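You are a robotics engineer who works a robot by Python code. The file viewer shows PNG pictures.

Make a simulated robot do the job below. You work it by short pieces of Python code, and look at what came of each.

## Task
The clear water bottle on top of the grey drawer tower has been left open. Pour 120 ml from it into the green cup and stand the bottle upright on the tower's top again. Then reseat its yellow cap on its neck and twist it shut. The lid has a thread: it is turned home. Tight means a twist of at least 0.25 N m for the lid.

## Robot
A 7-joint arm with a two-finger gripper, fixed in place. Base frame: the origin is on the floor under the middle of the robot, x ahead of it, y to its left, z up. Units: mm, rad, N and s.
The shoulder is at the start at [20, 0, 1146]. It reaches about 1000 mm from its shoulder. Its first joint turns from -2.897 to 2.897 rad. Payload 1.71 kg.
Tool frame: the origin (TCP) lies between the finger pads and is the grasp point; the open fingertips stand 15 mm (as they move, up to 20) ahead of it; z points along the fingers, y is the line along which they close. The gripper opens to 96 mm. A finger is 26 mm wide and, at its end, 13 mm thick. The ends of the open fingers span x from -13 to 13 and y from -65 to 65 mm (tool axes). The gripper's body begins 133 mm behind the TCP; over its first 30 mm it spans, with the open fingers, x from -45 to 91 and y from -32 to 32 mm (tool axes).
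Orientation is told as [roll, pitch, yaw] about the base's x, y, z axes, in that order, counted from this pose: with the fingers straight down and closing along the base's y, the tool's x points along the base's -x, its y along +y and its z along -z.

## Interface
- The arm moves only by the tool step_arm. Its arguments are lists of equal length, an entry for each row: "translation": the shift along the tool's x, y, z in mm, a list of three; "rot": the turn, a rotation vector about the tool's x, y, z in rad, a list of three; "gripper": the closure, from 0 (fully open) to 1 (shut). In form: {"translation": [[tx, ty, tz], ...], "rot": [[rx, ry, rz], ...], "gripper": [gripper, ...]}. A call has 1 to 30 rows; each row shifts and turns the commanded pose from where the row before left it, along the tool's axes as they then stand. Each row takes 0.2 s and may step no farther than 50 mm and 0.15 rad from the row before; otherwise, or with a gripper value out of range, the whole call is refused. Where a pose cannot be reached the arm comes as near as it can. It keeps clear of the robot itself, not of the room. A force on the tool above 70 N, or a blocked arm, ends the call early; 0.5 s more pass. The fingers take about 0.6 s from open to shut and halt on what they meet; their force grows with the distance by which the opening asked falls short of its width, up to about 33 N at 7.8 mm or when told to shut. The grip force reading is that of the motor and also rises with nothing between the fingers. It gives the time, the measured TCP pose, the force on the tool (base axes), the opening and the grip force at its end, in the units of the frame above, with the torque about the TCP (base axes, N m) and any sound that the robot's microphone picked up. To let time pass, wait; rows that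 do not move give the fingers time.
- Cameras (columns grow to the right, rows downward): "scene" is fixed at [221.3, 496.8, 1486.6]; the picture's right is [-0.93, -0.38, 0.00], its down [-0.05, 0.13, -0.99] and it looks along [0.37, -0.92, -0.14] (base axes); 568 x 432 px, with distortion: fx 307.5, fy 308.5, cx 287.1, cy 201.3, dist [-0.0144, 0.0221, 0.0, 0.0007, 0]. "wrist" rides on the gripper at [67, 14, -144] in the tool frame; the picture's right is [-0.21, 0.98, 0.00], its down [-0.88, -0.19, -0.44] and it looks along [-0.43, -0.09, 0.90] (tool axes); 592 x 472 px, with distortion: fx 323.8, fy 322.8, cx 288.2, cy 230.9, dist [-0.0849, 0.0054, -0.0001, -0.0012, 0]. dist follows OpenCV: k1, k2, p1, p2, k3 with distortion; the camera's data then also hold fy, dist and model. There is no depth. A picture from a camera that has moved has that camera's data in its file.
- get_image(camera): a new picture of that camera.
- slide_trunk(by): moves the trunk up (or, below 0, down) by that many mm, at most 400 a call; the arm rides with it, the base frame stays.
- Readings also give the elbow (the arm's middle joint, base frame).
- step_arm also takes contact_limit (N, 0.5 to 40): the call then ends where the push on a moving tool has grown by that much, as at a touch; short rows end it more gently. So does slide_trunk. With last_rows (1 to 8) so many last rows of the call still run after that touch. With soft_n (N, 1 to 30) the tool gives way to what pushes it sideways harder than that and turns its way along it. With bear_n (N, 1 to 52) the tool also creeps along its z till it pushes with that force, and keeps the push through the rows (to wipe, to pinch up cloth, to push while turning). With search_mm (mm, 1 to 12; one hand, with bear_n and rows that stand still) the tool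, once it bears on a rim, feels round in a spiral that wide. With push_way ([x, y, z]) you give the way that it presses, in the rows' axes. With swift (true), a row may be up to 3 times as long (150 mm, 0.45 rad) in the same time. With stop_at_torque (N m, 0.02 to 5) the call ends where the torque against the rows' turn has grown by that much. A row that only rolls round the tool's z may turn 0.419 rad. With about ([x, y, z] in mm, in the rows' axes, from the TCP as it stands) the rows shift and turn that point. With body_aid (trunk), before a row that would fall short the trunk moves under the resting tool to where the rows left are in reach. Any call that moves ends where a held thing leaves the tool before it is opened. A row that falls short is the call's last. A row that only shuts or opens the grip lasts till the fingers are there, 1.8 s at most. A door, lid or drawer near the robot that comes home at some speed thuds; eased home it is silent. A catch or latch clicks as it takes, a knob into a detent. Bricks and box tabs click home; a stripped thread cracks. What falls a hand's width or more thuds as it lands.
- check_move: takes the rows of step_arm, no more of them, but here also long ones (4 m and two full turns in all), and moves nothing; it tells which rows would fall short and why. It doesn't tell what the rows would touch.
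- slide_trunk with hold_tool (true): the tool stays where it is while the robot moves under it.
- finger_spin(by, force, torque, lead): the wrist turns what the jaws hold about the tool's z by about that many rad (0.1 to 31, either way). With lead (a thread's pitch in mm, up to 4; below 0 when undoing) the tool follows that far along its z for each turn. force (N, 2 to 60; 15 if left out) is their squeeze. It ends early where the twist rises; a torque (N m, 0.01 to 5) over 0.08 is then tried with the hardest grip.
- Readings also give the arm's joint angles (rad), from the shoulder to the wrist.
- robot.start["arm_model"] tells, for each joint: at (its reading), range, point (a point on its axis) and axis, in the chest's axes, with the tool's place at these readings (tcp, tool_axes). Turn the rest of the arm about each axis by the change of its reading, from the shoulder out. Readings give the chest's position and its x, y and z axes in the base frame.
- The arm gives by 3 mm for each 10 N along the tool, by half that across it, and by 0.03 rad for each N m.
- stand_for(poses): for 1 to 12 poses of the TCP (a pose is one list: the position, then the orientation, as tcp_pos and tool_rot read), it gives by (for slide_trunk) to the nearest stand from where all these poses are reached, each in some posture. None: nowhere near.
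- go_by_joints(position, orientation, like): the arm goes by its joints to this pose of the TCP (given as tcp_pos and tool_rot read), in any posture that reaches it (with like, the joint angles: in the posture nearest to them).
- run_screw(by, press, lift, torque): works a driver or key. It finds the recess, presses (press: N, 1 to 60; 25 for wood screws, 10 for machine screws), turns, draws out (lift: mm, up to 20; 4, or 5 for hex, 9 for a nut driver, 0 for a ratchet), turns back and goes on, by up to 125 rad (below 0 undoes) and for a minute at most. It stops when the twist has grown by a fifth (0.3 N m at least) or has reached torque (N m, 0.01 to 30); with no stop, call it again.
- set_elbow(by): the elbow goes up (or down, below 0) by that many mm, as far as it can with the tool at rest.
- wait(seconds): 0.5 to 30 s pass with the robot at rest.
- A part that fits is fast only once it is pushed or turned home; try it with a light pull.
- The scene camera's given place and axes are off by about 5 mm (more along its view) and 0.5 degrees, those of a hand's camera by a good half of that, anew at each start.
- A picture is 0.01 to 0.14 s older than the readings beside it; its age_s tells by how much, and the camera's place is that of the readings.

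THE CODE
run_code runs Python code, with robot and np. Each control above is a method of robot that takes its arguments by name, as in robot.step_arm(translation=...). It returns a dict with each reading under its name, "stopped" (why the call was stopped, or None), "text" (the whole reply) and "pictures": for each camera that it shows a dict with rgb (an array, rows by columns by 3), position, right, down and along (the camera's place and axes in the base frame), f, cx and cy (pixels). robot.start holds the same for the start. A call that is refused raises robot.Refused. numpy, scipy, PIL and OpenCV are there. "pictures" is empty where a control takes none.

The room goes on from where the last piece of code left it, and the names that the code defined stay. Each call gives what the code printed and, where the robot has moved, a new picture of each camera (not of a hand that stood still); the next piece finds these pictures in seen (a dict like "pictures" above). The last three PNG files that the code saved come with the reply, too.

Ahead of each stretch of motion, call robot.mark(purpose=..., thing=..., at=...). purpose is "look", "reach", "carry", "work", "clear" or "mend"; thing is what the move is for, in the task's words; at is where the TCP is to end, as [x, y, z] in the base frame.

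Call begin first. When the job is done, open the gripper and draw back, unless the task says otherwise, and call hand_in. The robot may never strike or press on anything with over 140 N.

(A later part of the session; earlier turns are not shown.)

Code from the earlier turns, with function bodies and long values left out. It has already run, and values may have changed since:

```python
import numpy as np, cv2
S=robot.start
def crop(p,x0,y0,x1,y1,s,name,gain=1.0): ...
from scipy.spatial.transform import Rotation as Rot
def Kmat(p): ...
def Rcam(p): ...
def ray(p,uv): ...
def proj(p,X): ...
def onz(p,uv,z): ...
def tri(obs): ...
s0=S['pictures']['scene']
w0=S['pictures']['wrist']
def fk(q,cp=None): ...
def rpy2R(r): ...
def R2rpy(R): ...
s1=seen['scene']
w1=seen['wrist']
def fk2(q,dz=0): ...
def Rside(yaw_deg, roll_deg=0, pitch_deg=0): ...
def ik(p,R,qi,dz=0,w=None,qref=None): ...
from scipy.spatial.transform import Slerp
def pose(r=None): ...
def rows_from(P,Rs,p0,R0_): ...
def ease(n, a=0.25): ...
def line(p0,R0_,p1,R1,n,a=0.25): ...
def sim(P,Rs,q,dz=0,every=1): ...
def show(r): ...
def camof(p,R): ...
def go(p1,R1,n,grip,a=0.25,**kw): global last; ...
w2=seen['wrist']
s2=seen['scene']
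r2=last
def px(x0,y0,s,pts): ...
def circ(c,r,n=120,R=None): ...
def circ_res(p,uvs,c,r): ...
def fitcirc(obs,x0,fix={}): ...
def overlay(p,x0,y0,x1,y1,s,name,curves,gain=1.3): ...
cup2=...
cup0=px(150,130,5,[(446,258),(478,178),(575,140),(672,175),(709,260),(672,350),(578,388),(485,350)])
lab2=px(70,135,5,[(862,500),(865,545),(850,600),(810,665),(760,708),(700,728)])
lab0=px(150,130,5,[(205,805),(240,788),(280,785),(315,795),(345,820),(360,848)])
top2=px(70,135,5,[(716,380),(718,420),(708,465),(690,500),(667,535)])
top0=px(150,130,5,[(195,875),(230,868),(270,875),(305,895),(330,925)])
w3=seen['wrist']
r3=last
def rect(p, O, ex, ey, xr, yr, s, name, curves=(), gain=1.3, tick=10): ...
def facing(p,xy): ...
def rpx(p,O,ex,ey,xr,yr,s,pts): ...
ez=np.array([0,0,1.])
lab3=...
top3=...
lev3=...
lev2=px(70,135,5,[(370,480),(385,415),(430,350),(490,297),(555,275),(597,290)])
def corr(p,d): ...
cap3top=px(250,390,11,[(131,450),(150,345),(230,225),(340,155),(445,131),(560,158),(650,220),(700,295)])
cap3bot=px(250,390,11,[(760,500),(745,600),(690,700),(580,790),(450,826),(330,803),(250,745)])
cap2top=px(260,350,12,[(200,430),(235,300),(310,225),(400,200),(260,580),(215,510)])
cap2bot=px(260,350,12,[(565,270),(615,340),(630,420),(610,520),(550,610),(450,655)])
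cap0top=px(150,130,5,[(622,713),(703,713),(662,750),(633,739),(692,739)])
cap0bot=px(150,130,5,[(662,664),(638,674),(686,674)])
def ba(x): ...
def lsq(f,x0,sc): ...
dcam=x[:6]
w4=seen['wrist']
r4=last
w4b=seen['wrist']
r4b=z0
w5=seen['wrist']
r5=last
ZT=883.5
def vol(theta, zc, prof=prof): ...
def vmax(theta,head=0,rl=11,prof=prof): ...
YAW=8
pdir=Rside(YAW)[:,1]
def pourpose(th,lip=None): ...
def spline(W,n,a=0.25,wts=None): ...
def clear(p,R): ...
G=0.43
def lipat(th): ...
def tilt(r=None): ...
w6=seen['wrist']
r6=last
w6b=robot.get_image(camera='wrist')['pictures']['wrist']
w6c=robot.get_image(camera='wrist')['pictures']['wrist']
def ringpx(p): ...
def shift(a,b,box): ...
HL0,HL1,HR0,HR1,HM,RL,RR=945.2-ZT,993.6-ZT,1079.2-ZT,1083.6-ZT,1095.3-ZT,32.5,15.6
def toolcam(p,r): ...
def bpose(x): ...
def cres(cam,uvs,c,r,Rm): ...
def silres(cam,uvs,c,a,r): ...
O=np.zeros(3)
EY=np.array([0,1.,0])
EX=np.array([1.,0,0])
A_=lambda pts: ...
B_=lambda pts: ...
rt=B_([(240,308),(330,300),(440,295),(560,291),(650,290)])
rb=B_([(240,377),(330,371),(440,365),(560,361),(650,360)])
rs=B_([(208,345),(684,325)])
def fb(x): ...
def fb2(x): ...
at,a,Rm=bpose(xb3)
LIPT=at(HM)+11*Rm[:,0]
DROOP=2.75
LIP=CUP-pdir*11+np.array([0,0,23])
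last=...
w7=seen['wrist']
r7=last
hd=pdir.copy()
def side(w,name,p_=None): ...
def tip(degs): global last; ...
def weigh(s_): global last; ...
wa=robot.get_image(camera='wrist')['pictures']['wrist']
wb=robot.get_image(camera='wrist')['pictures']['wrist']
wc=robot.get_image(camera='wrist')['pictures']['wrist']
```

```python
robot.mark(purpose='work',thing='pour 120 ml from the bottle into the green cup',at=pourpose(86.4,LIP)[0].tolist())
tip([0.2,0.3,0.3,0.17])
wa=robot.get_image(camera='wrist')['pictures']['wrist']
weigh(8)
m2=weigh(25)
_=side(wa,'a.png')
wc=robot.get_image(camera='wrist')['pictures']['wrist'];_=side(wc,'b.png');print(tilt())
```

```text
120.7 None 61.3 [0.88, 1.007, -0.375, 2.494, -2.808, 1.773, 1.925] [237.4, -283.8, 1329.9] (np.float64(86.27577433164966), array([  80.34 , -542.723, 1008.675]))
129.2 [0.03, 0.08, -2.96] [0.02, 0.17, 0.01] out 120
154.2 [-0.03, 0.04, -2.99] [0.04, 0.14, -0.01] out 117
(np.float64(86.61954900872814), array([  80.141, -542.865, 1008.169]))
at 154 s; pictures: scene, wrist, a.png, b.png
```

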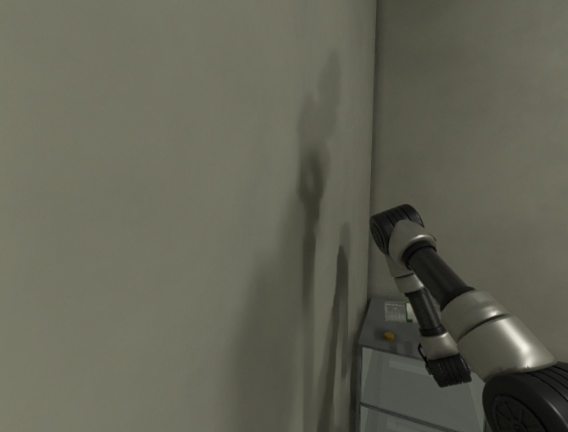

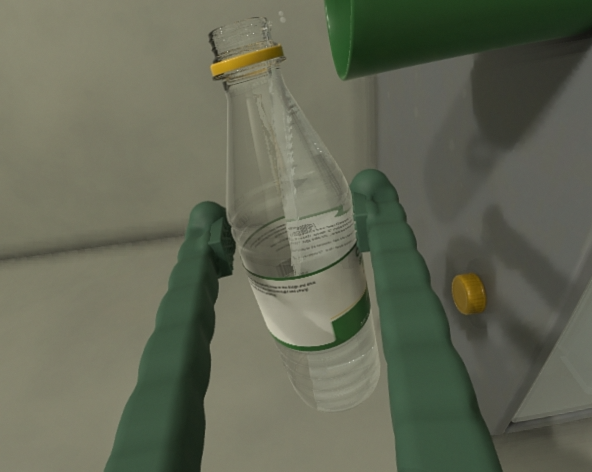

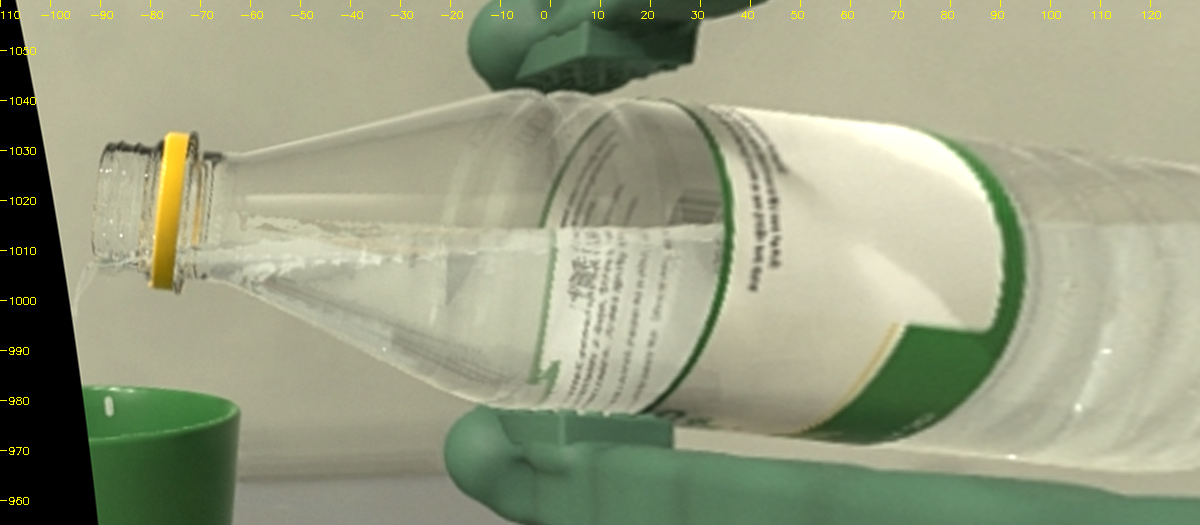

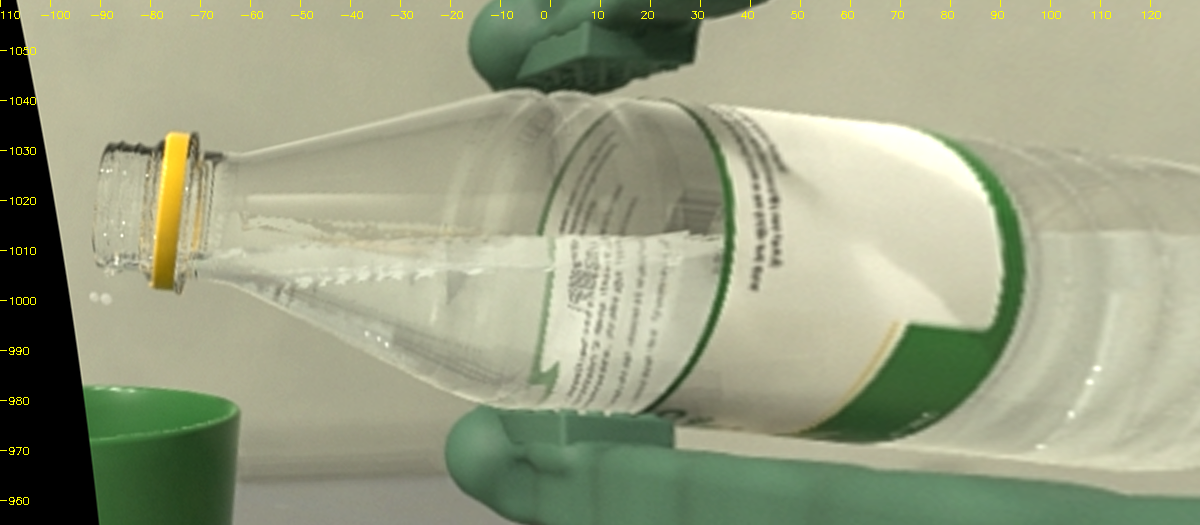

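```python
pa,Ra=pose();lip0=pa+Ra@LIPT;th0=tilt()[0]
BT=np.array([252,-674.])
BASE=at(0);print(BASE)
Rup=Rside(YAW,DROOP)
def standpose(h,R=Rup): return np.r_[BT,ZT+h]-R@BASE
W=[[*pa,th0]]
for th,dz in((80,2),(72,9)):
    W.append([*pourpose(th,lip0+[0,0,dz])[0],th])
W+=[[190,-552,1030,52],[222,-612,1052,24],[*standpose(22),DROOP]]
Q=spline(W,27,0.25,[1,1,1,2.5])
Pc=[q_[:3] for q_ in Q];Rc=[Rside(YAW,q_[3]) for q_ in Q]
print('cap now',onz(wc,(465,294),896))
CAP=np.array([279,-560,896.])
for q_,p_,R_ in zip(Q,Pc,Rc): print(q_.round(1),clear(p_,R_),(p_+R_@LIPT).round())
tr,ro=rows_from(Pc,Rc,pa,Ra)
print(robot.check_move(translation=tr,rot=ro,gripper=[G]*len(tr))['text'])
ok=min(clear(p_,R_)[1] for p_,R_ in zip(Pc,Rc))>=10 and min(clear(p_,R_)[2] for p_,R_ in zip(Pc,Rc))>=14 and min(clear(p_,R_)[0] for p_,R_ in zip(Pc,Rc))>=15
print(ok)
if ok:
    robot.mark(purpose='carry',thing='clear water bottle',at=standpose(0).tolist())
    last=robot.step_arm(translation=tr,rot=ro,gripper=[G]*len(tr));show(last)
```

```text
[-124.424    6.782   11.801]
cap now [ 261.348 -550.197  896.   ]
[ 166.4 -525.3 1009.1   85.6] (79, 16, 59) [  80. -543. 1008.]
[ 166.3 -525.3 1006.7   83.9] (73, 15, 54) [  80. -543. 1008.]
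[ 166.2 -525.3 1003.8   81.4] (66, 14, 47) [  80. -543. 1009.]
[ 165.7 -525.3 1000.8   78.1] (57, 14, 39) [  80. -543. 1011.]
[ 164.4 -525.5  997.8   73.8] (46, 13, 30) [  80. -543. 1015.]
[ 164.8 -526.2  998.2   69.5] (39, 17, 24) [  82. -543. 1022.]
[ 168.2 -529.4 1003.    65.5] (37, 24, 21) [  87. -546. 1032.]
[ 173.6 -534.5 1010.3   61.8] (39, 35, 19) [  94. -551. 1045.]
[ 179.9 -540.7 1018.6   58.3] (42, 46, 19) [ 103. -557. 1058.]
[ 186.1 -547.3 1026.    54.7] (44, 56, 19) [ 112. -563. 1070.]
[ 191.1 -553.5 1031.    51.1] (44, 64, 19) [ 120. -569. 1080.]
[ 195.5 -560.2 1035.1   47.3] (44, 71, 19) [ 127. -575. 1089.]
[ 199.7 -567.6 1039.1   43.6] (44, 79, 21) [ 135. -582. 1097.]
[ 203.8 -575.5 1042.9   39.9] (44, 87, 24) [ 143. -590. 1105.]
[ 207.9 -583.9 1046.2   36.2] (44, 94, 26) [ 151. -597. 1112.]
[ 212.  -592.3 1049.    32.5] (44, 101, 29) [ 160. -605. 1119.]
[ 216.1 -600.8 1050.9   28.9] (44, 108, 32) [ 168. -613. 1124.]
[ 220.4 -609.1 1051.9   25.3] (43, 114, 36) [ 177. -621. 1128.]
[ 224.9 -617.1 1051.7   21.7] (42, 120, 40) [ 187. -628. 1130.]
[ 229.4 -625.2 1050.3   18.2] (39, 126, 44) [ 196. -635. 1131.]
[ 234.1 -633.2 1047.6   14.8] (37, 132, 50) [ 205. -643. 1130.]
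[ 238.6 -641.  1044.    11.5] (33, 137, 55) [ 215. -650. 1128.]
[ 242.5 -647.7 1040.3    8.7] (30, 142, 60) [ 223. -656. 1126.]
[ 245.7 -653.1 1036.8    6.5] (27, 146, 64) [ 229. -661. 1123.]
[ 248.2 -657.3 1033.8    4.7] (25, 150, 68) [ 234. -665. 1120.]
[ 250.1 -660.4 1031.5    3.5] (23, 152, 71) [ 238. -668. 1118.]
[ 251.2 -662.2 1030.1    2.8] (21, 154, 72) [ 240. -669. 1117.]
every row is in reach
True
{'t': 160.0, 'tcp_pos': [249.2, -663.1, 1028.7], 'tool_rot': [-1.505, 1.517, 0.205], 'wrist_force': [0.3, 0.5, -3.4], 'torque': [0.05, -0.01, -0.02], 'finger_gap': 61.3, 'grip_force': 19.1, 'joint angles': [0.475, 1.197, -0.827, 1.984, -2.677, 1.082, 0.651], 'elbow': [349.2, -201.7, 1268.4], 'stopped': None}
at 160 s; pictures: scene, wrist
```

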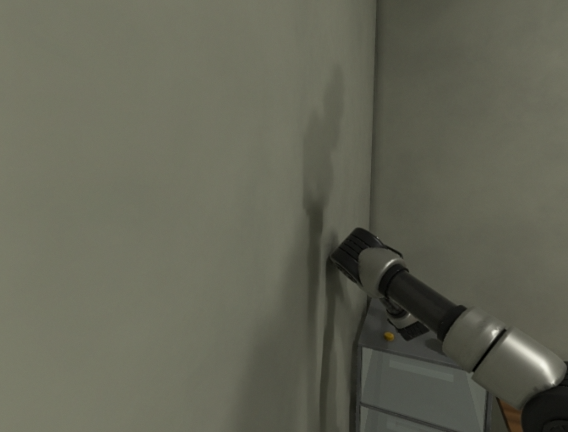

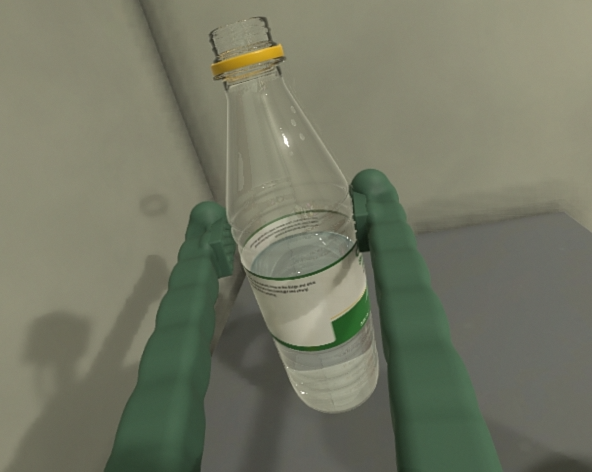

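```python
w8=seen['wrist'];s8=seen['scene'];r8=last
crop(s8,300,200,440,340,7,'a.png',1.6)
q=np.array(last['joint angles']);pa,Ra=pose();print(last['trunk travel left (down, up)'],last['chest position'],fk2(q)[0],fk2(q)[2][3])
for j3 in(-0.83,-0.7,-0.6,-0.5,-0.4,-0.3,-0.2):
    qi=q.copy();qi[2]=j3
    qq,e=ik(pa,Ra,qi,w=np.array([0.01,0.01,50,0.01,0.01,0.01,0.01]));print(qq,round(e,1),fk(qq)[2][3].round(),fk2(qq)[2][3].round())
# wall from the wrist views: the room corner line
for w,uvs in((w3,[(186,10),(222,130)]),(w8,[(143,10),(200,160)]),(w2,[(10,137),(90,187)])):
    for uv in uvs:
        o,d=ray(w,uv);print([(o+d*(y-o[1])/d[1]).round() for y in(-900,-915)])
```

```text
[-225.0, 161.0] [-16.4, -0.9, 1144.8] [ 247.095 -661.989 1030.62 ] [ 328.018 -201.034 1274.26 ]
[ 0.472  1.205 -0.83   1.976 -2.672  1.074  0.654] 0.0 [ 350. -200. 1266.] [ 330. -200. 1271.]
[ 0.56   1.126 -0.7    1.976 -2.679  1.133  0.522] 0.0 [ 325. -221. 1292.] [ 304. -221. 1298.]
[ 0.632  1.078 -0.6    1.976 -2.69   1.175  0.43 ] 0.0 [ 305. -236. 1309.] [ 284. -236. 1313.]
[ 0.706  1.038 -0.5    1.976 -2.703  1.213  0.344] 0.0 [ 285. -250. 1321.] [ 263. -250. 1326.]
[ 0.782  1.007 -0.4    1.976 -2.718  1.248  0.263] 0.0 [ 264. -264. 1331.] [ 242. -264. 1335.]
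[ 0.859  0.983 -0.3    1.976 -2.735  1.28   0.186] 0.0 [ 243. -277. 1339.] [ 222. -277. 1342.]
[ 0.938  0.966 -0.2    1.976 -2.754  1.31   0.112] 0.0 [ 223. -289. 1344.] [ 201. -289. 1347.]
[array([ 397., -900., 1169.]), array([ 403., -915., 1172.])]
[array([ 393., -900., 1018.]), array([ 399., -915., 1016.])]
[array([ 398., -900., 1199.]), array([ 405., -915., 1203.])]
[array([ 397., -900., 1027.]), array([ 404., -915., 1024.])]
[array([ 398., -900., 1134.]), array([ 406., -915., 1132.])]
[array([ 392., -900., 1024.]), array([ 399., -915., 1020.])]
at 160 s; pictures: a.png
```

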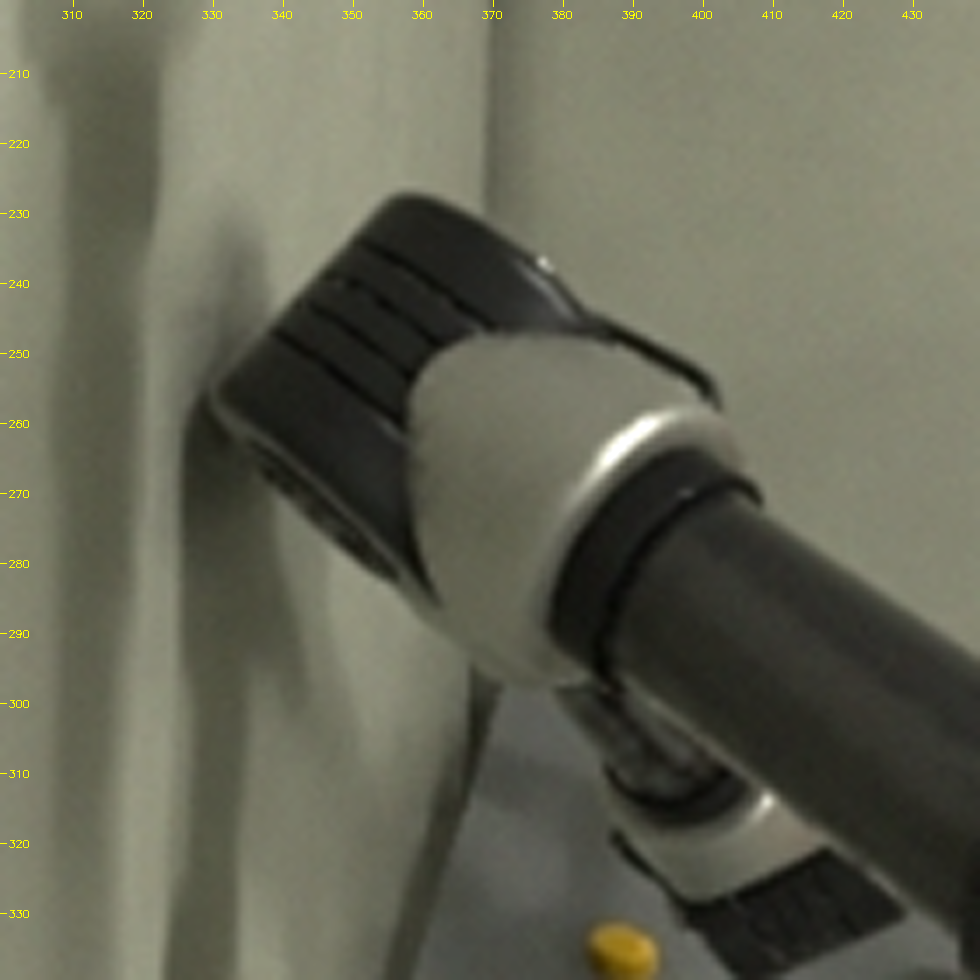

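```python
robot.mark(purpose='mend',thing='elbow away from the wall',at=pa.tolist())
last=robot.set_elbow(by=75);show(last);print(last['text'])
```

```text
{'t': 161.4, 'tcp_pos': [258.9, -660.9, 1027.6], 'tool_rot': [-1.456, 1.529, 0.257], 'wrist_force': [-0.5, -0.3, -2.7], 'torque': [0.01, 0.01, -0.12], 'finger_gap': 61.3, 'grip_force': 19.6, 'joint angles': [0.867, 0.965, -0.356, 2.03, -2.794, 1.302, 0.274], 'elbow': [233.5, -275.8, 1345.9], 'stopped': None}
t: 161.4
tcp_pos: [258.9, -660.9, 1027.6]
tool_rot: [-1.456, 1.529, 0.257]
wrist_force: [-0.5, -0.3, -2.7]
torque: [0.01, 0.01, -0.12]
finger_gap: 61.3
grip_force: 19.6
joint angles: [0.867, 0.965, -0.356, 2.03, -2.794, 1.302, 0.274]
elbow: [233.5, -275.8, 1345.9]
the forearm leant on something, up to 10 N
trunk travel left (down, up): [-225.0, 161.0]
chest position: [22.9, 0.3, 1144.9]
chest axes: [[0.9998, 0.0001, -0.0196], [-0.0001, 1.0, 0.0002], [0.0196, -0.0002, 0.9998]]
at 161 s; pictures: scene, wrist
```

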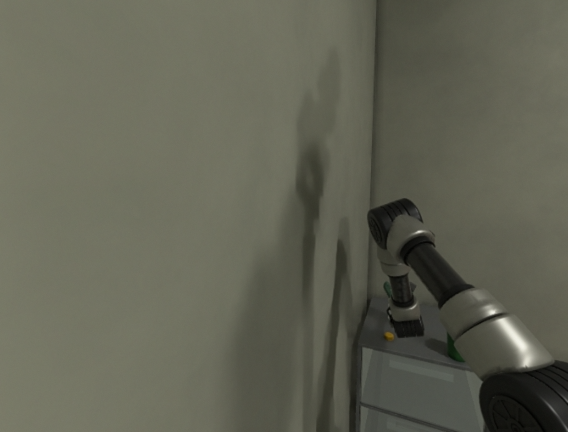

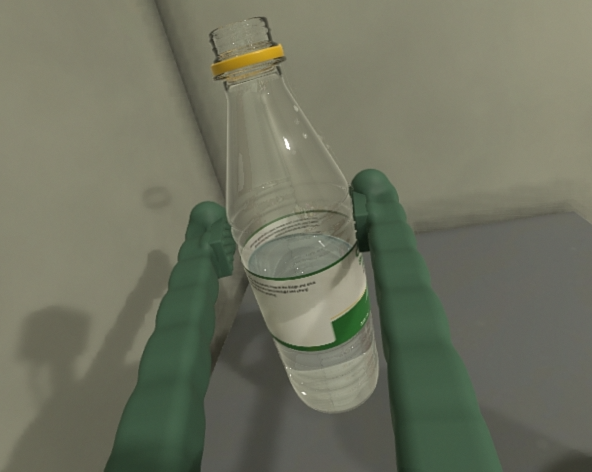

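```python
print(r8['text'])
for rr_ in (r2,r3,r4,r5,r6,r7): print(rr_['t'],rr_['chest position'],[l for l in rr_['text'].split('\n') if ':' not in l])
def show(r):
    print({k:r.get(k) for k in ('t','tcp_pos','tool_rot','wrist_force','mean force','torque','finger_gap','grip_force','joint angles','elbow','chest position','trunk travel left (down, up)','stopped') if k in r})
    known=('t:','tcp_pos','tool_rot','wrist_force','mean force','torque:','finger_gap','grip_force','joint angles','elbow:','trunk travel','chest ')
    print([l for l in r['text'].split('\n') if not l.startswith(known)])
m3=weigh(10);show(last)
w9=robot.get_image(camera='wrist')['pictures']['wrist'];r9=last
TC9=toolcam(w9,last);print(TC9['position'])
_=rect(TC9,O,EY,EX,(-40,50),(-100,20),9,'a.png',gain=1.2)
_=rect(TC9,O,EY,EX,(-40,50),(-170,-70),9,'b.png',gain=1.2)
```

```text
t: 160.0
tcp_pos: [249.2, -663.1, 1028.7]
tool_rot: [-1.505, 1.517, 0.205]
wrist_force: [0.3, 0.5, -3.4]
torque: [0.05, -0.01, -0.02]
finger_gap: 61.3
grip_force: 19.1
joint angles: [0.475, 1.197, -0.827, 1.984, -2.677, 1.082, 0.651]
elbow: [349.2, -201.7, 1268.4]
joints allow a turn about the tool's z of: [3.142, -4.538]
the forearm leant on something, up to 27 N
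trunk travel left (down, up): [-225.0, 161.0]
chest position: [-16.4, -0.9, 1144.8]
chest axes: [[0.9999, 0.0002, 0.0145], [-0.0002, 1.0, 0.0008], [-0.0145, -0.0008, 0.9999]]
9.8 [17.7, -0.8, 1144.5] []
12.9 [18.2, 0.3, 1146.3] []
15.0 [18.3, 0.3, 1146.3] []
24.7 [18.4, 0.4, 1146.3] []
45.9 [19.2, -2.6, 1146.7] []
75.8 [18.4, -0.6, 1145.8] []
171.4 [-0.01, -0.01, -2.94] [0.07, 0.03, -0.02] out 122
{'t': 171.4, 'tcp_pos': [251.7, -661.7, 1029.5], 'tool_rot': [-1.482, 1.524, 0.229], 'wrist_force': [-0.2, -0.3, -3.6], 'mean force': [-0.01, -0.01, -2.94], 'torque': [0.07, 0.03, -0.02], 'finger_gap': 61.3, 'grip_force': 18.5, 'joint angles': [0.873, 0.963, -0.36, 2.033, -2.801, 1.307, 0.281], 'elbow': [235.2, -279.7, 1344.4], 'chest position': [19.2, 0.4, 1145.0], 'trunk travel left (down, up)': [-225.0, 161.0], 'stopped': None}
[]
[  65.776   15.042 -143.912]
at 171 s; pictures: scene, wrist, a.png, b.png
```

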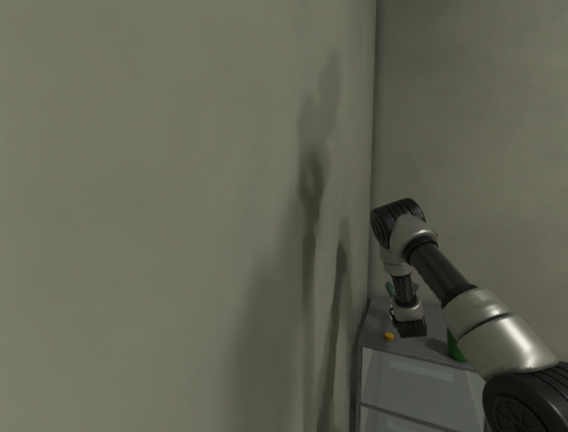

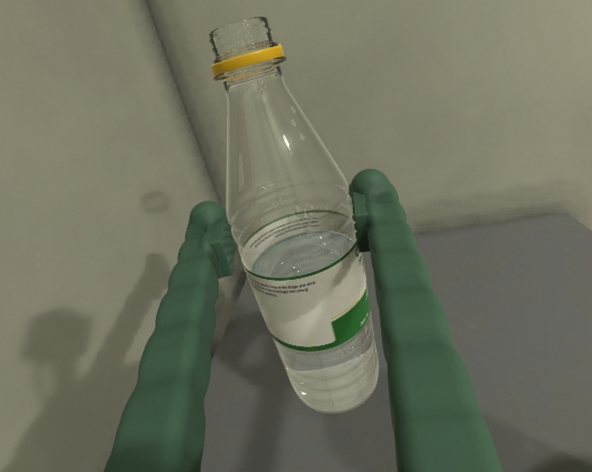

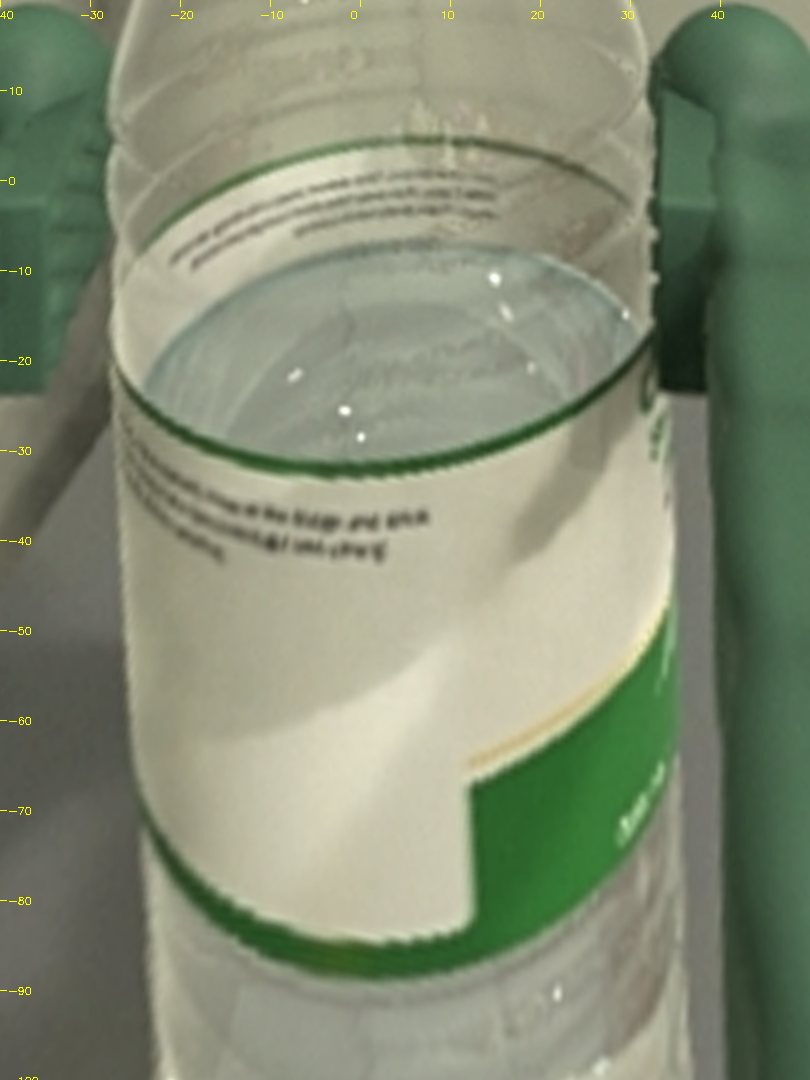

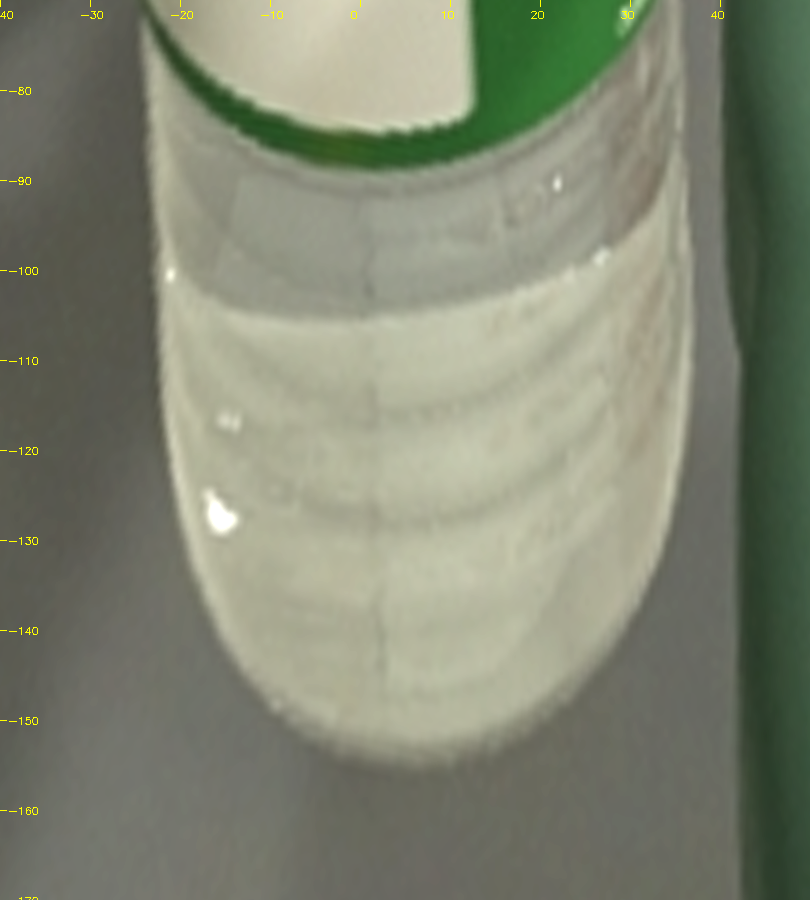

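```python
A_=lambda pts:rpx(TC9,O,EY,EX,(-40,50),(-100,20),9,pts)
B9=lambda pts:rpx(TC9,O,EY,EX,(-40,50),(-170,-70),9,pts)
lt9=A_([(125,385),(170,426),(250,461),(340,470),(430,462),(510,439),(580,403),(630,360)])
lf9=A_([(170,222),(230,183),(300,156),(400,140),(500,146),(570,167),(620,198)])
lb9=A_([(145,830),(195,910),(270,960),(370,981),(470,962),(560,915),(640,835)])
sil9=A_([(116,450),(123,600),(133,750),(672,480),(679,620),(683,740)])
bs9=B9([(410,767),(300,735),(520,740),(230,660),(620,645)])
def ell(cam,uvs,c,ay,bz,Rm_):
    t=np.linspace(0,2*np.pi,361);X=c+np.outer(ay*np.cos(t),Rm_[:,0])+np.outer(bz*np.sin(t),Rm_[:,1])
    C=proj(cam,X);cen=C.mean(0);out=[]
    for uv in np.array(uvs):
        a=C[:-1];d=C[1:]-a;t=np.clip(((uv-a)*d).sum(1)/(d*d).sum(1),0,1);Q=a+d*t[:,None];D=np.linalg.norm(Q-uv,axis=1);k=D.argmin()
        out.append(D[k]*np.sign(np.dot(uv-Q[k],Q[k]-cen)))
    return out
def fb9(x,round_=False):
    at_,a_,Rm_=bpose(x);ay,bz=(RL,RL) if round_ else x[5:7]
    hr=HR0 if not round_ else x[5]
    return np.r_[ell(TC9,lt9+lf9,at_(HL1),ay,bz,Rm_),ell(TC9,lb9,at_(HL0),ay,bz,Rm_),ell(TC9,bs9,at_(1),ay-1.5,bz-1.5,Rm_),silres(TC9,sil9,at_(HL1),a_,ay),silres(TC9,rs,at_(HR1),a_,15.45),cres(TC9,rt,at_(hr+4.3),15.45,Rm_),cres(TC9,rb,at_(hr),15.45,Rm_)]
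x9,s=lsq(fb9,np.array([-13,2,6,-0.045,0.04,31,32.5]),np.array([1,1,1,.01,.01,1,1]));print(x9,np.sqrt(np.mean(s.fun**2)),s.fun.round(1))
x9r,s=lsq(lambda x:fb9(x,True),np.array([-13,2,6,-0.045,0.04,HR0]),np.array([1,1,1,.01,.01,1]));print(x9r,np.sqrt(np.mean(s.fun**2)),s.fun.round(1))
```

```text
[-13.069   2.941   6.121  -0.045   0.034  31.357  32.421] 0.31402827521748816 [ 0.  -0.1  0.4  0.2  0.3  0.2  0.1  0.1  0.   0.2  0.3  0.1 -0.2 -0.4 -0.6 -0.1 -0.1 -0.1 -0.  -0.5 -0.6 -0.  -0.2  0.1  0.2 -0.   0.4 -0.1  0.2 -0.1 -0.
  0.3  0.1 -0.8 -0.8 -0.3 -0.2 -0.4 -0.3 -0.1  0.3  0.4  0.5  0.4  0.1]
[-14.606   2.78    8.433  -0.045   0.027 197.34 ] 0.7098708540452504 [-0.7 -0.3  0.6  0.6  0.6  0.3 -0.2 -0.6  0.1  0.8  1.2  1.2  0.8  0.2 -0.6 -0.8  0.1  0.6  0.9  0.4 -0.1 -0.3  0.7  0.6  0.9 -0.1  0.5 -1.5 -1.2 -1.6 -1.4
 -1.1 -1.4 -0.1 -0.3 -0.2 -0.2 -0.3 -0.2  0.1  0.2  0.2  0.3  0.2 -0. ]
at 171 s; pictures: none, as the robot has not moved
```

```python
at,a,Rm=bpose(x9);BASE=at(0);print(BASE,a)
pa,Ra=pose()
ax=Ra@a;v=np.cross(ax,ez);Rset=Rot.from_rotvec(v/np.linalg.norm(v)*np.arcsin(np.linalg.norm(v))).as_matrix()@Ra
b0=pa+Ra@BASE;print('base now',b0,'lean',np.degrees(np.arcsin(np.linalg.norm(v))))
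sl=Slerp([0,1],Rot.from_matrix([Ra,Rset]))
hs=[b0[2]-ZT-3,b0[2]-ZT-7,11,7,4,2,0,-2,-4,-6,-8];fs=[0.25,0.6,0.9]+[1]*8
Pd=[];Rd=[]
for h,f in zip(hs,fs):
    R_=sl(f).as_matrix();xy=b0[:2]+(BT-b0[:2])*f;Pd.append(np.r_[xy,ZT+h]-R_@BASE);Rd.append(R_)
tr,ro=rows_from(Pd,Rd,pa,Ra)
robot.mark(purpose='carry',thing='clear water bottle',at=(np.r_[BT,ZT]-Rset@BASE).tolist())
last=robot.step_arm(translation=tr,rot=ro,gripper=[G]*len(tr),contact_limit=3);show(last)
p,R=pose();print('base',p+R@BASE,R@a)
```

```text
[-122.996    7.849    9.855] [ 0.998 -0.045 -0.034]
base now [ 250.918 -671.247  906.232] lean 1.71008190883175
{'t': 173.7, 'tcp_pos': [254.4, -667.6, 1006.3], 'tool_rot': [-0.989, 1.515, 0.725], 'wrist_force': [-0.5, -0.2, -1.2], 'torque': [0.0, 0.04, -0.01], 'finger_gap': 61.3, 'grip_force': 19.3, 'joint angles': [0.878, 1.005, -0.353, 1.997, -2.798, 1.283, 0.284], 'elbow': [238.4, -284.6, 1330.8], 'chest position': [19.1, 0.5, 1145.0], 'trunk travel left (down, up)': [-225.0, 161.0], 'stopped': "stopped in row 9: the force on the tool changed by as much as was asked; the commanded pose now lies on the row's line, as far along as the tool got"}
["joints allow a turn about the tool's z of: [3.142, -4.538]", "stopped in row 9: the force on the tool changed by as much as was asked; the commanded pose now lies on the row's line, as far along as the tool got"]
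base [ 253.186 -673.914  882.827] [-0.002  0.003  1.   ]
at 174 s; pictures: scene, wrist
```

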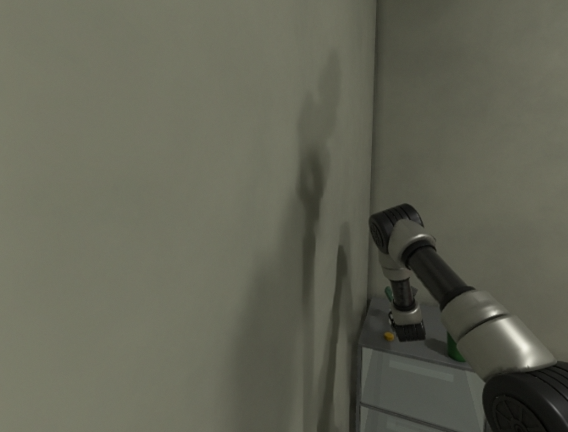

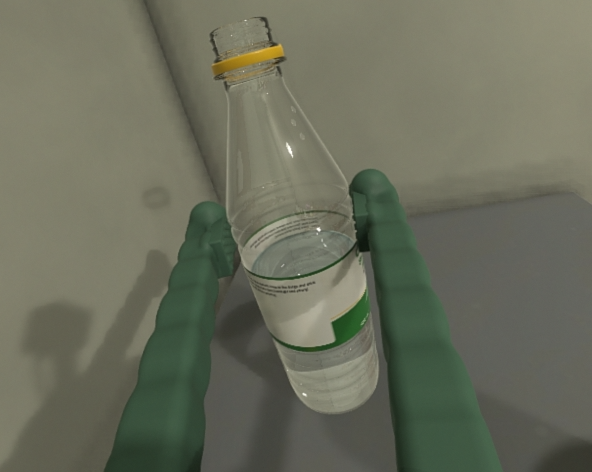

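```python
s10=seen['scene'];w10=seen['wrist'];r10=last
def capc(p,box=(378,326,400,346)):
    x0,y0,x1,y1=box;im=p['rgb'][y0:y1,x0:x1].astype(float);m=np.clip((im[...,0]-im[...,2])/(im.sum(2)+1)-0.08,0,1)
    v,u=np.mgrid[y0:y1,x0:x1];return (np.array([(m*u).sum(),(m*v).sum()])/m.sum()).round(2),m.sum().round(1)
for s_ in(s0,s1,s2,s8,s10): print(capc(s_))
print(proj(s0,[[276,-566,890],[286,-566,890],[276,-556,890]]))
overlay(wc,435,255,505,330,12,'a.png',[circ([276.5,-566.5,896],15.2,60),circ([276.5,-566.5,883.5],15.4,60)],1.3)
overlay(corr(wc,dcam),435,255,505,330,12,'b.png',[circ([275.7,-567,895.9],15.2,60),circ([275.7,-567,883.7],15.4,60)],1.3)
```

```text
(array([388.48, 336.01]), np.float64(21.3))
(array([388.47, 335.97]), np.float64(21.3))
(array([388.35, 336.13]), np.float64(19.4))
(array([388.29, 336.16]), np.float64(21.0))
(array([388.3 , 336.15]), np.float64(20.7))
[[386.895 330.999]
 [383.919 330.405]
 [386.669 332.478]]
at 174 s; pictures: a.png, b.png
```

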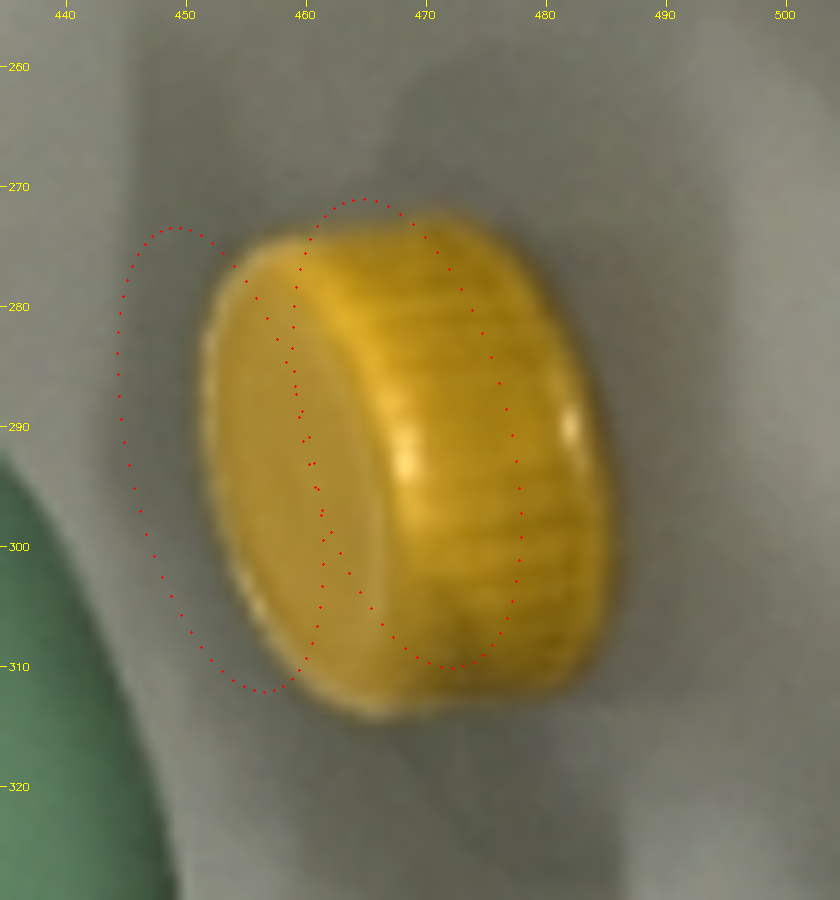

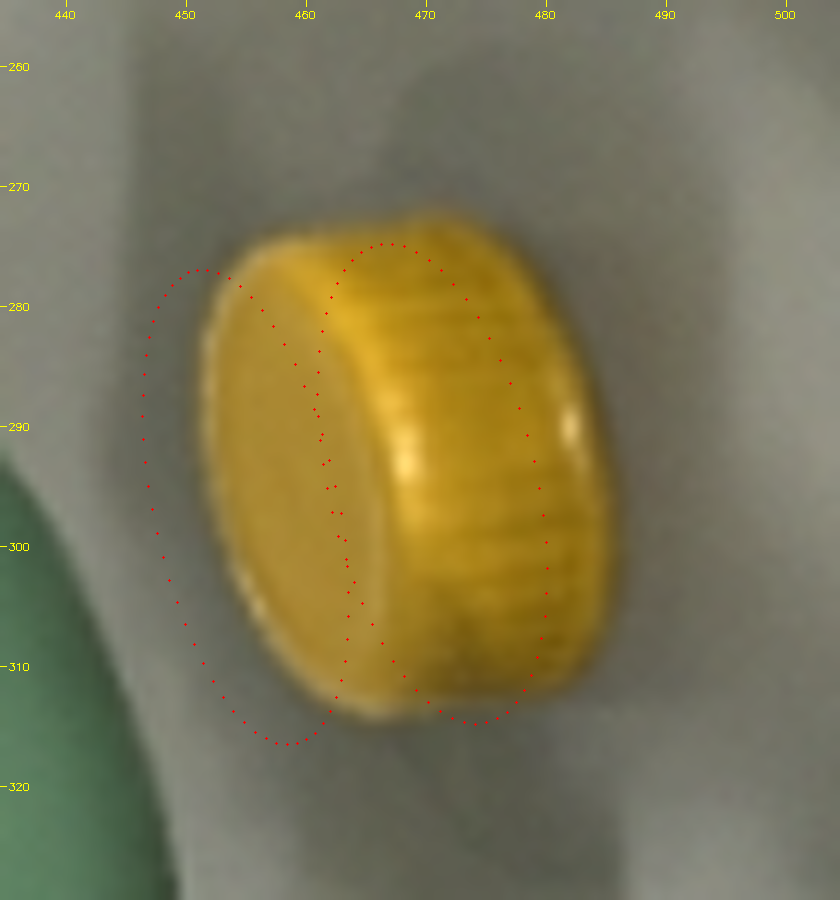

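```python
print(w0['position'],w1['position'],w0['along'],w1['along'])
print(w4['position'],w4b['position'],w5['position'],w6['position'],w6b['position'],w6c['position'])
capCtop=px(435,255,12,[(200,400),(212,290),(250,245),(210,500),(240,600),(300,685),(365,718)])
capCbot=px(435,255,12,[(460,214),(530,275),(585,390),(618,520),(610,630),(565,697)])
crop(wc,305,0,375,95,10,'a.png',1.5)
crop(w9,530,190,590,240,12,'b.png',1.6)
crop(w10,535,170,592,220,12,'c.png',1.6)
```

```text
[ -60.  -480.3 1414.4] [ -60.  -480.6 1416. ] [ 0.436 -0.094 -0.895] [ 0.436 -0.095 -0.895]
[ 242.1 -569.1 1038.4] [ 242.2 -569.  1038.7] [ 243.  -566.9 1036.8] [ 113.8 -390.3  993.8] [ 113.8 -390.3  993.8] [ 113.8 -390.3  993.8]
at 174 s; pictures: a.png, b.png, c.png
```

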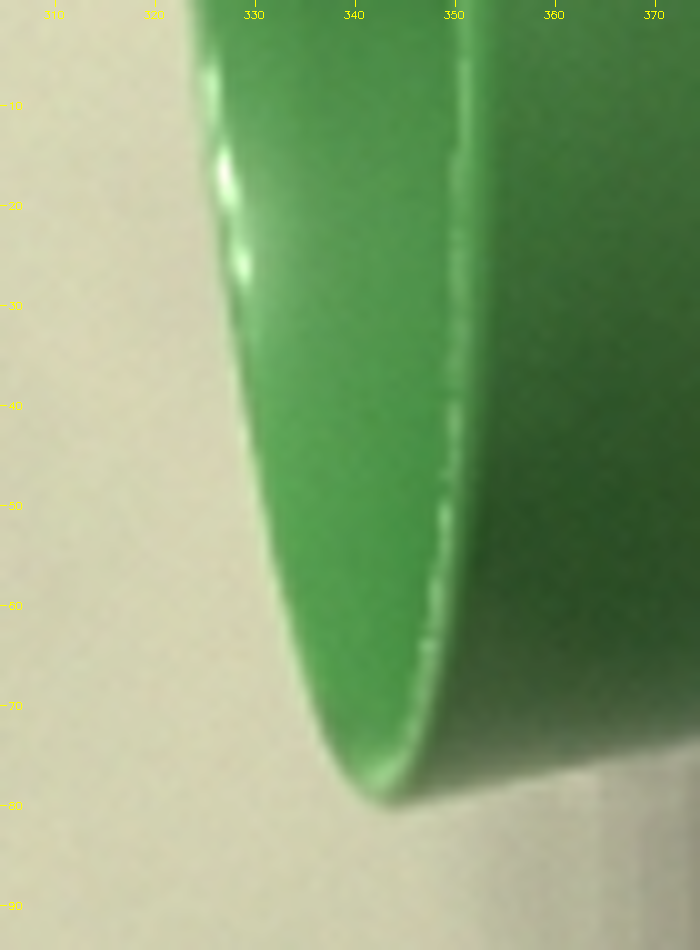

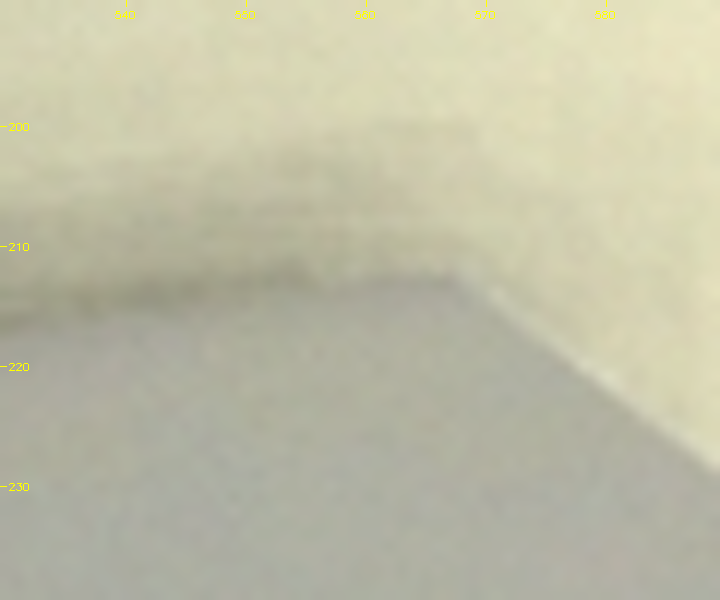

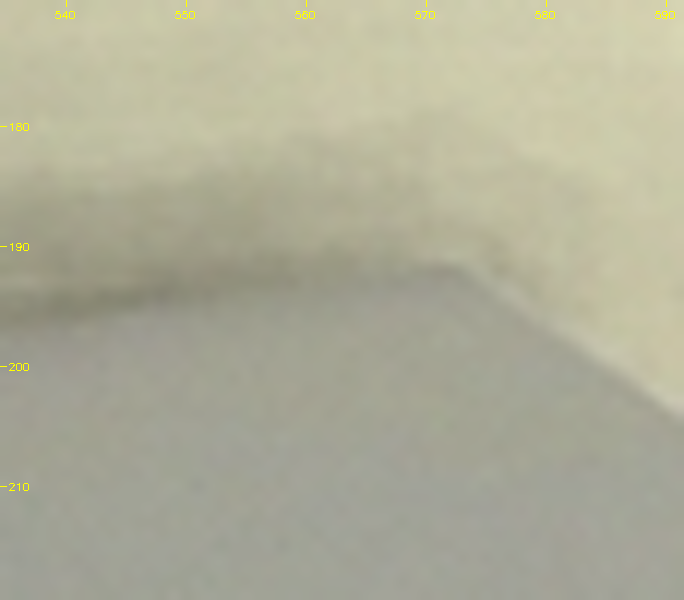

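```python
crop(w3,160,205,215,295,11,'a.png',1.9)
crop(w3,378,160,433,255,11,'b.png',1.9)
```

```text
at 174 s; pictures: a.png, b.png
```

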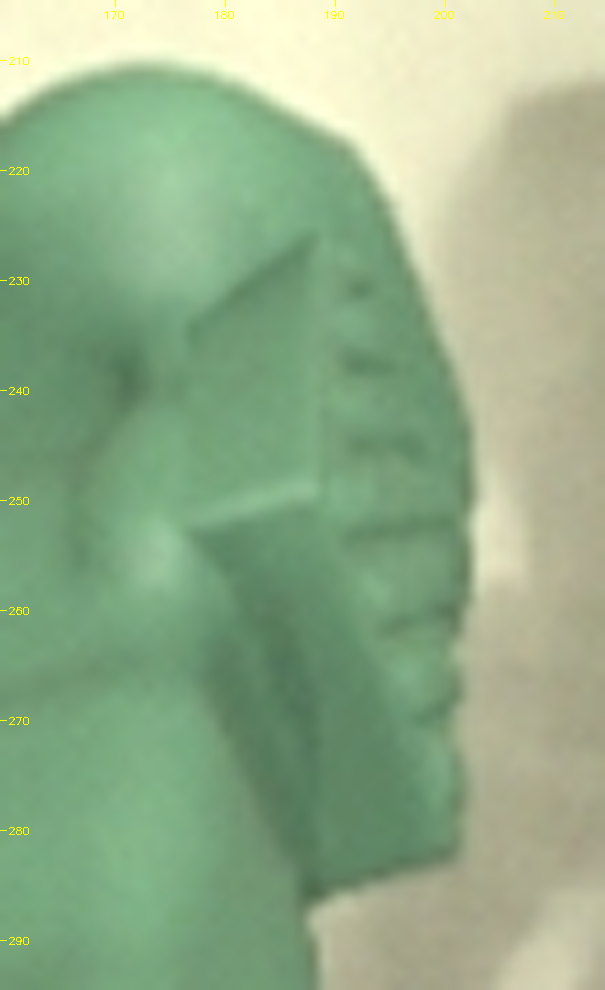

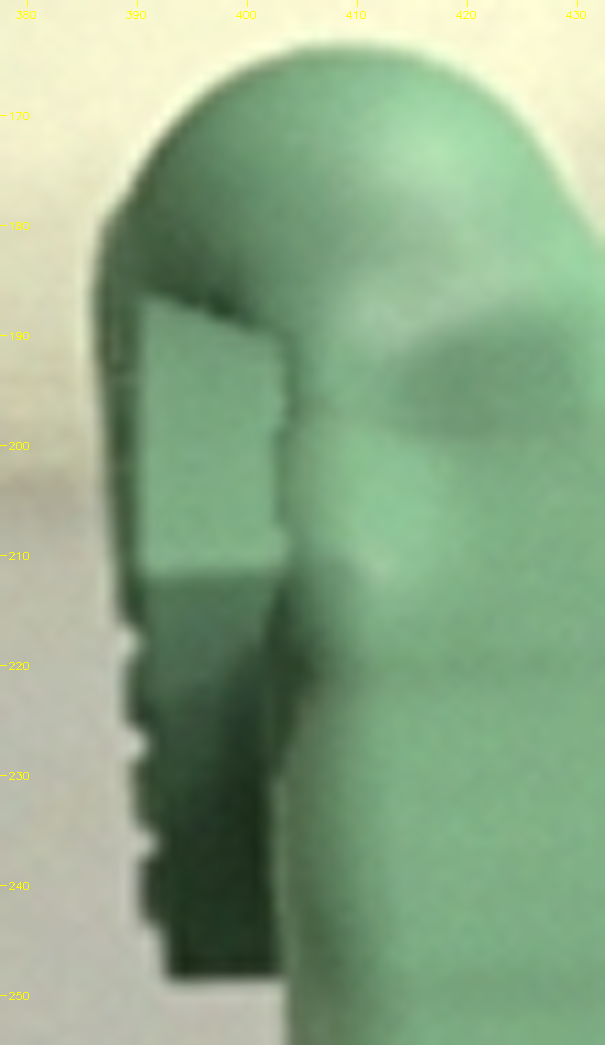

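```python
Lp=px(160,205,11,[(318,232),(320,497),(460,855)]);Rp_=px(378,160,11,[(142,293),(140,575),(166,981)])
cupC=px(305,0,10,[(190,20),(225,300),(262,500),(310,680),(350,775),(390,808),(440,700),(468,500),(480,250),(480,30)])
ex4,_=facing(w4,[277,-710])
top4=rpx(w4,[277,-710,0],ex4,ez,(-45,45),(970,1065),12,[(150,905),(230,950),(350,981),(450,995),(550,999),(700,989),(830,960),(920,915)])
lev4=rpx(w4,[277,-710,0],ex4,ez,(-45,45),(970,1065),12,[(175,523),(250,497),(400,487),(540,483),(700,487),(830,498),(905,523),(830,548),(700,564),(540,569),(380,564),(260,549)])
# nominal tool-frame camera: mean over all views
tcs=[toolcam(w,r_) for w,r_ in((w2,r2),(w3,r3),(w4,r4),(w4b,r4b),(w5,r5),(w6,r6),(w7,r7),(w8,r8),(w9,r9),(w10,r10),(w0,S))]
TCN=dict(tcs[0]);TCN['position']=np.mean([c['position'] for c in tcs],0)
for k in('right','down','along'): TCN[k]=np.mean([c[k] for c in tcs],0)
print(TCN['position'],np.std([c['position'] for c in tcs],0),TCN['right'],TCN['down'],TCN['along'],np.std([c['along'] for c in tcs],0))
VW=[w0,w2,w3,w4,wc,w9,w10]
def ba2(x):
    d=x[:6];W0,W2,W3,W4,WC,W9,W10=[corr(w,d+x[28+6*i:34+6*i]) for i,w in enumerate(VW)]
    bx,by,zl,zt,rl,zw,rw=x[6:13];cx,cy,cz,cr=x[13:17];kx,ky,kz,kr,zT=x[17:22];br=np.r_[x[22:24],zT];pa_,pb_,pc_,pd_=x[24:28]
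    res=[]
    for W,u in((W0,lab0),(W2,lab2),(W3,lab3)): res+=circ_res(W,np.array(u),[bx,by,zl],rl)
    for W,u in((W0,top0),(W2,top2),(W3,top3),(W4,top4)): res+=circ_res(W,np.array(u),[bx,by,zt],rl)
    for W,u in((W2,lev2),(W3,lev3),(W4,lev4)): res+=circ_res(W,np.array(u),[bx,by,zw],rw)
    for W,u in((W0,cup0),(W2,cup2),(WC,cupC)): res+=circ_res(W,np.array(u),[cx,cy,cz],cr)
    for W,u in((W0,cap0top),(W2,cap2top),(W3,cap3top),(WC,capCtop)): res+=circ_res(W,np.array(u),[kx,ky,kz],kr-0.3)
    for W,u in((W0,cap0bot),(W2,cap2bot),(W3,cap3bot),(WC,capCbot)): res+=circ_res(W,np.array(u),[kx,ky,zT],kr)
    for W,u in((W0,(66.2,158.5)),(W2,(365.5,84.3)),(W3,(541,186)),(W9,(567.7,212)),(W10,(572.7,191.2))): res+=list(proj(W,br)[0]-u)
    T=corr(TCN,d)
    for sg,U in((-1,Lp),(1,Rp_)):
        res+=list((proj(T,[[pa_,sg*pb_,pc_],[-pa_,sg*pb_,pc_]])-np.array(U[1:])).ravel())
    res=np.array(res)/0.5
    return np.r_[res,d[:3]/np.array([2,2,3]),d[3:]/0.005,(x[28:].reshape(-1,6)/np.array([.6,.6,.6,.002,.002,.002])).ravel(),(pb_-48.5)/1.5,pd_]
x0=np.r_[np.zeros(6),276,-708,946,994,32,1020,30,70,-541,984,37,278,-565,896,15.4,883,-15,-881,9,48,-12,0,np.zeros(42)]
sc=np.r_[1,1,1,.003,.003,.003,np.ones(22),np.tile([1,1,1,.003,.003,.003],7)]
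x,s=lsq(ba2,x0,sc);sd=np.sqrt(np.diag(np.linalg.inv(s.jac.T@s.jac)))*sc
np.set_printoptions(precision=4)
print(x[:28],sd[:28],np.sqrt(np.mean(s.fun**2)),x[28:].reshape(-1,6),sep='\n')
np.set_printoptions(precision=3)
dcam=x[:6];XB=x.copy()
```

```text
[  66.634   14.563 -144.302] [0.703 0.988 0.699] [-0.206  0.979  0.001] [-0.877 -0.184 -0.444] [-0.435 -0.093  0.896] [0.001 0.001 0.   ]
[  -1.2182    0.4025    3.4513   -0.0005   -0.0009   -0.0013  278.4621 -710.9989  944.2475  992.7294   32.6941 1019.7698   29.4952   71.5316 -543.5001
  981.0354   36.8383  280.2067 -567.1535  892.9819   15.617   880.3977  -14.1212 -883.1904    8.4733   41.786   -24.9407    0.    ]
[0.2729 0.6966 1.0321 0.0016 0.0017 0.0014 0.5396 1.074  0.7399 0.671  0.2747 0.6359 0.1705 0.6367 0.9273 0.5521 0.1464 0.5735 1.003  0.8027 0.123  0.7949
 0.9923 1.6894 0.1457 0.4312 1.2513 1.    ]
0.6374158917285968
[[ 0.1026 -0.1218 -0.4981 -0.0002  0.0002  0.0001]
 [ 0.4589  0.3334  0.2924 -0.0021  0.0017 -0.0005]
 [ 0.0756 -0.3972 -0.0118  0.0011 -0.0004  0.0007]
 [ 0.3722  0.6865 -0.1479 -0.0009  0.0006 -0.0001]
 [-0.0399  0.5032  0.7627 -0.0003 -0.0001  0.0005]
 [-0.2038 -0.0853  0.1833  0.0003 -0.0014 -0.0004]
 [ 0.1137 -0.2852 -0.1473  0.0011  0.0009 -0.001 ]]
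at 174 s; pictures: none, as the robot has not moved
```

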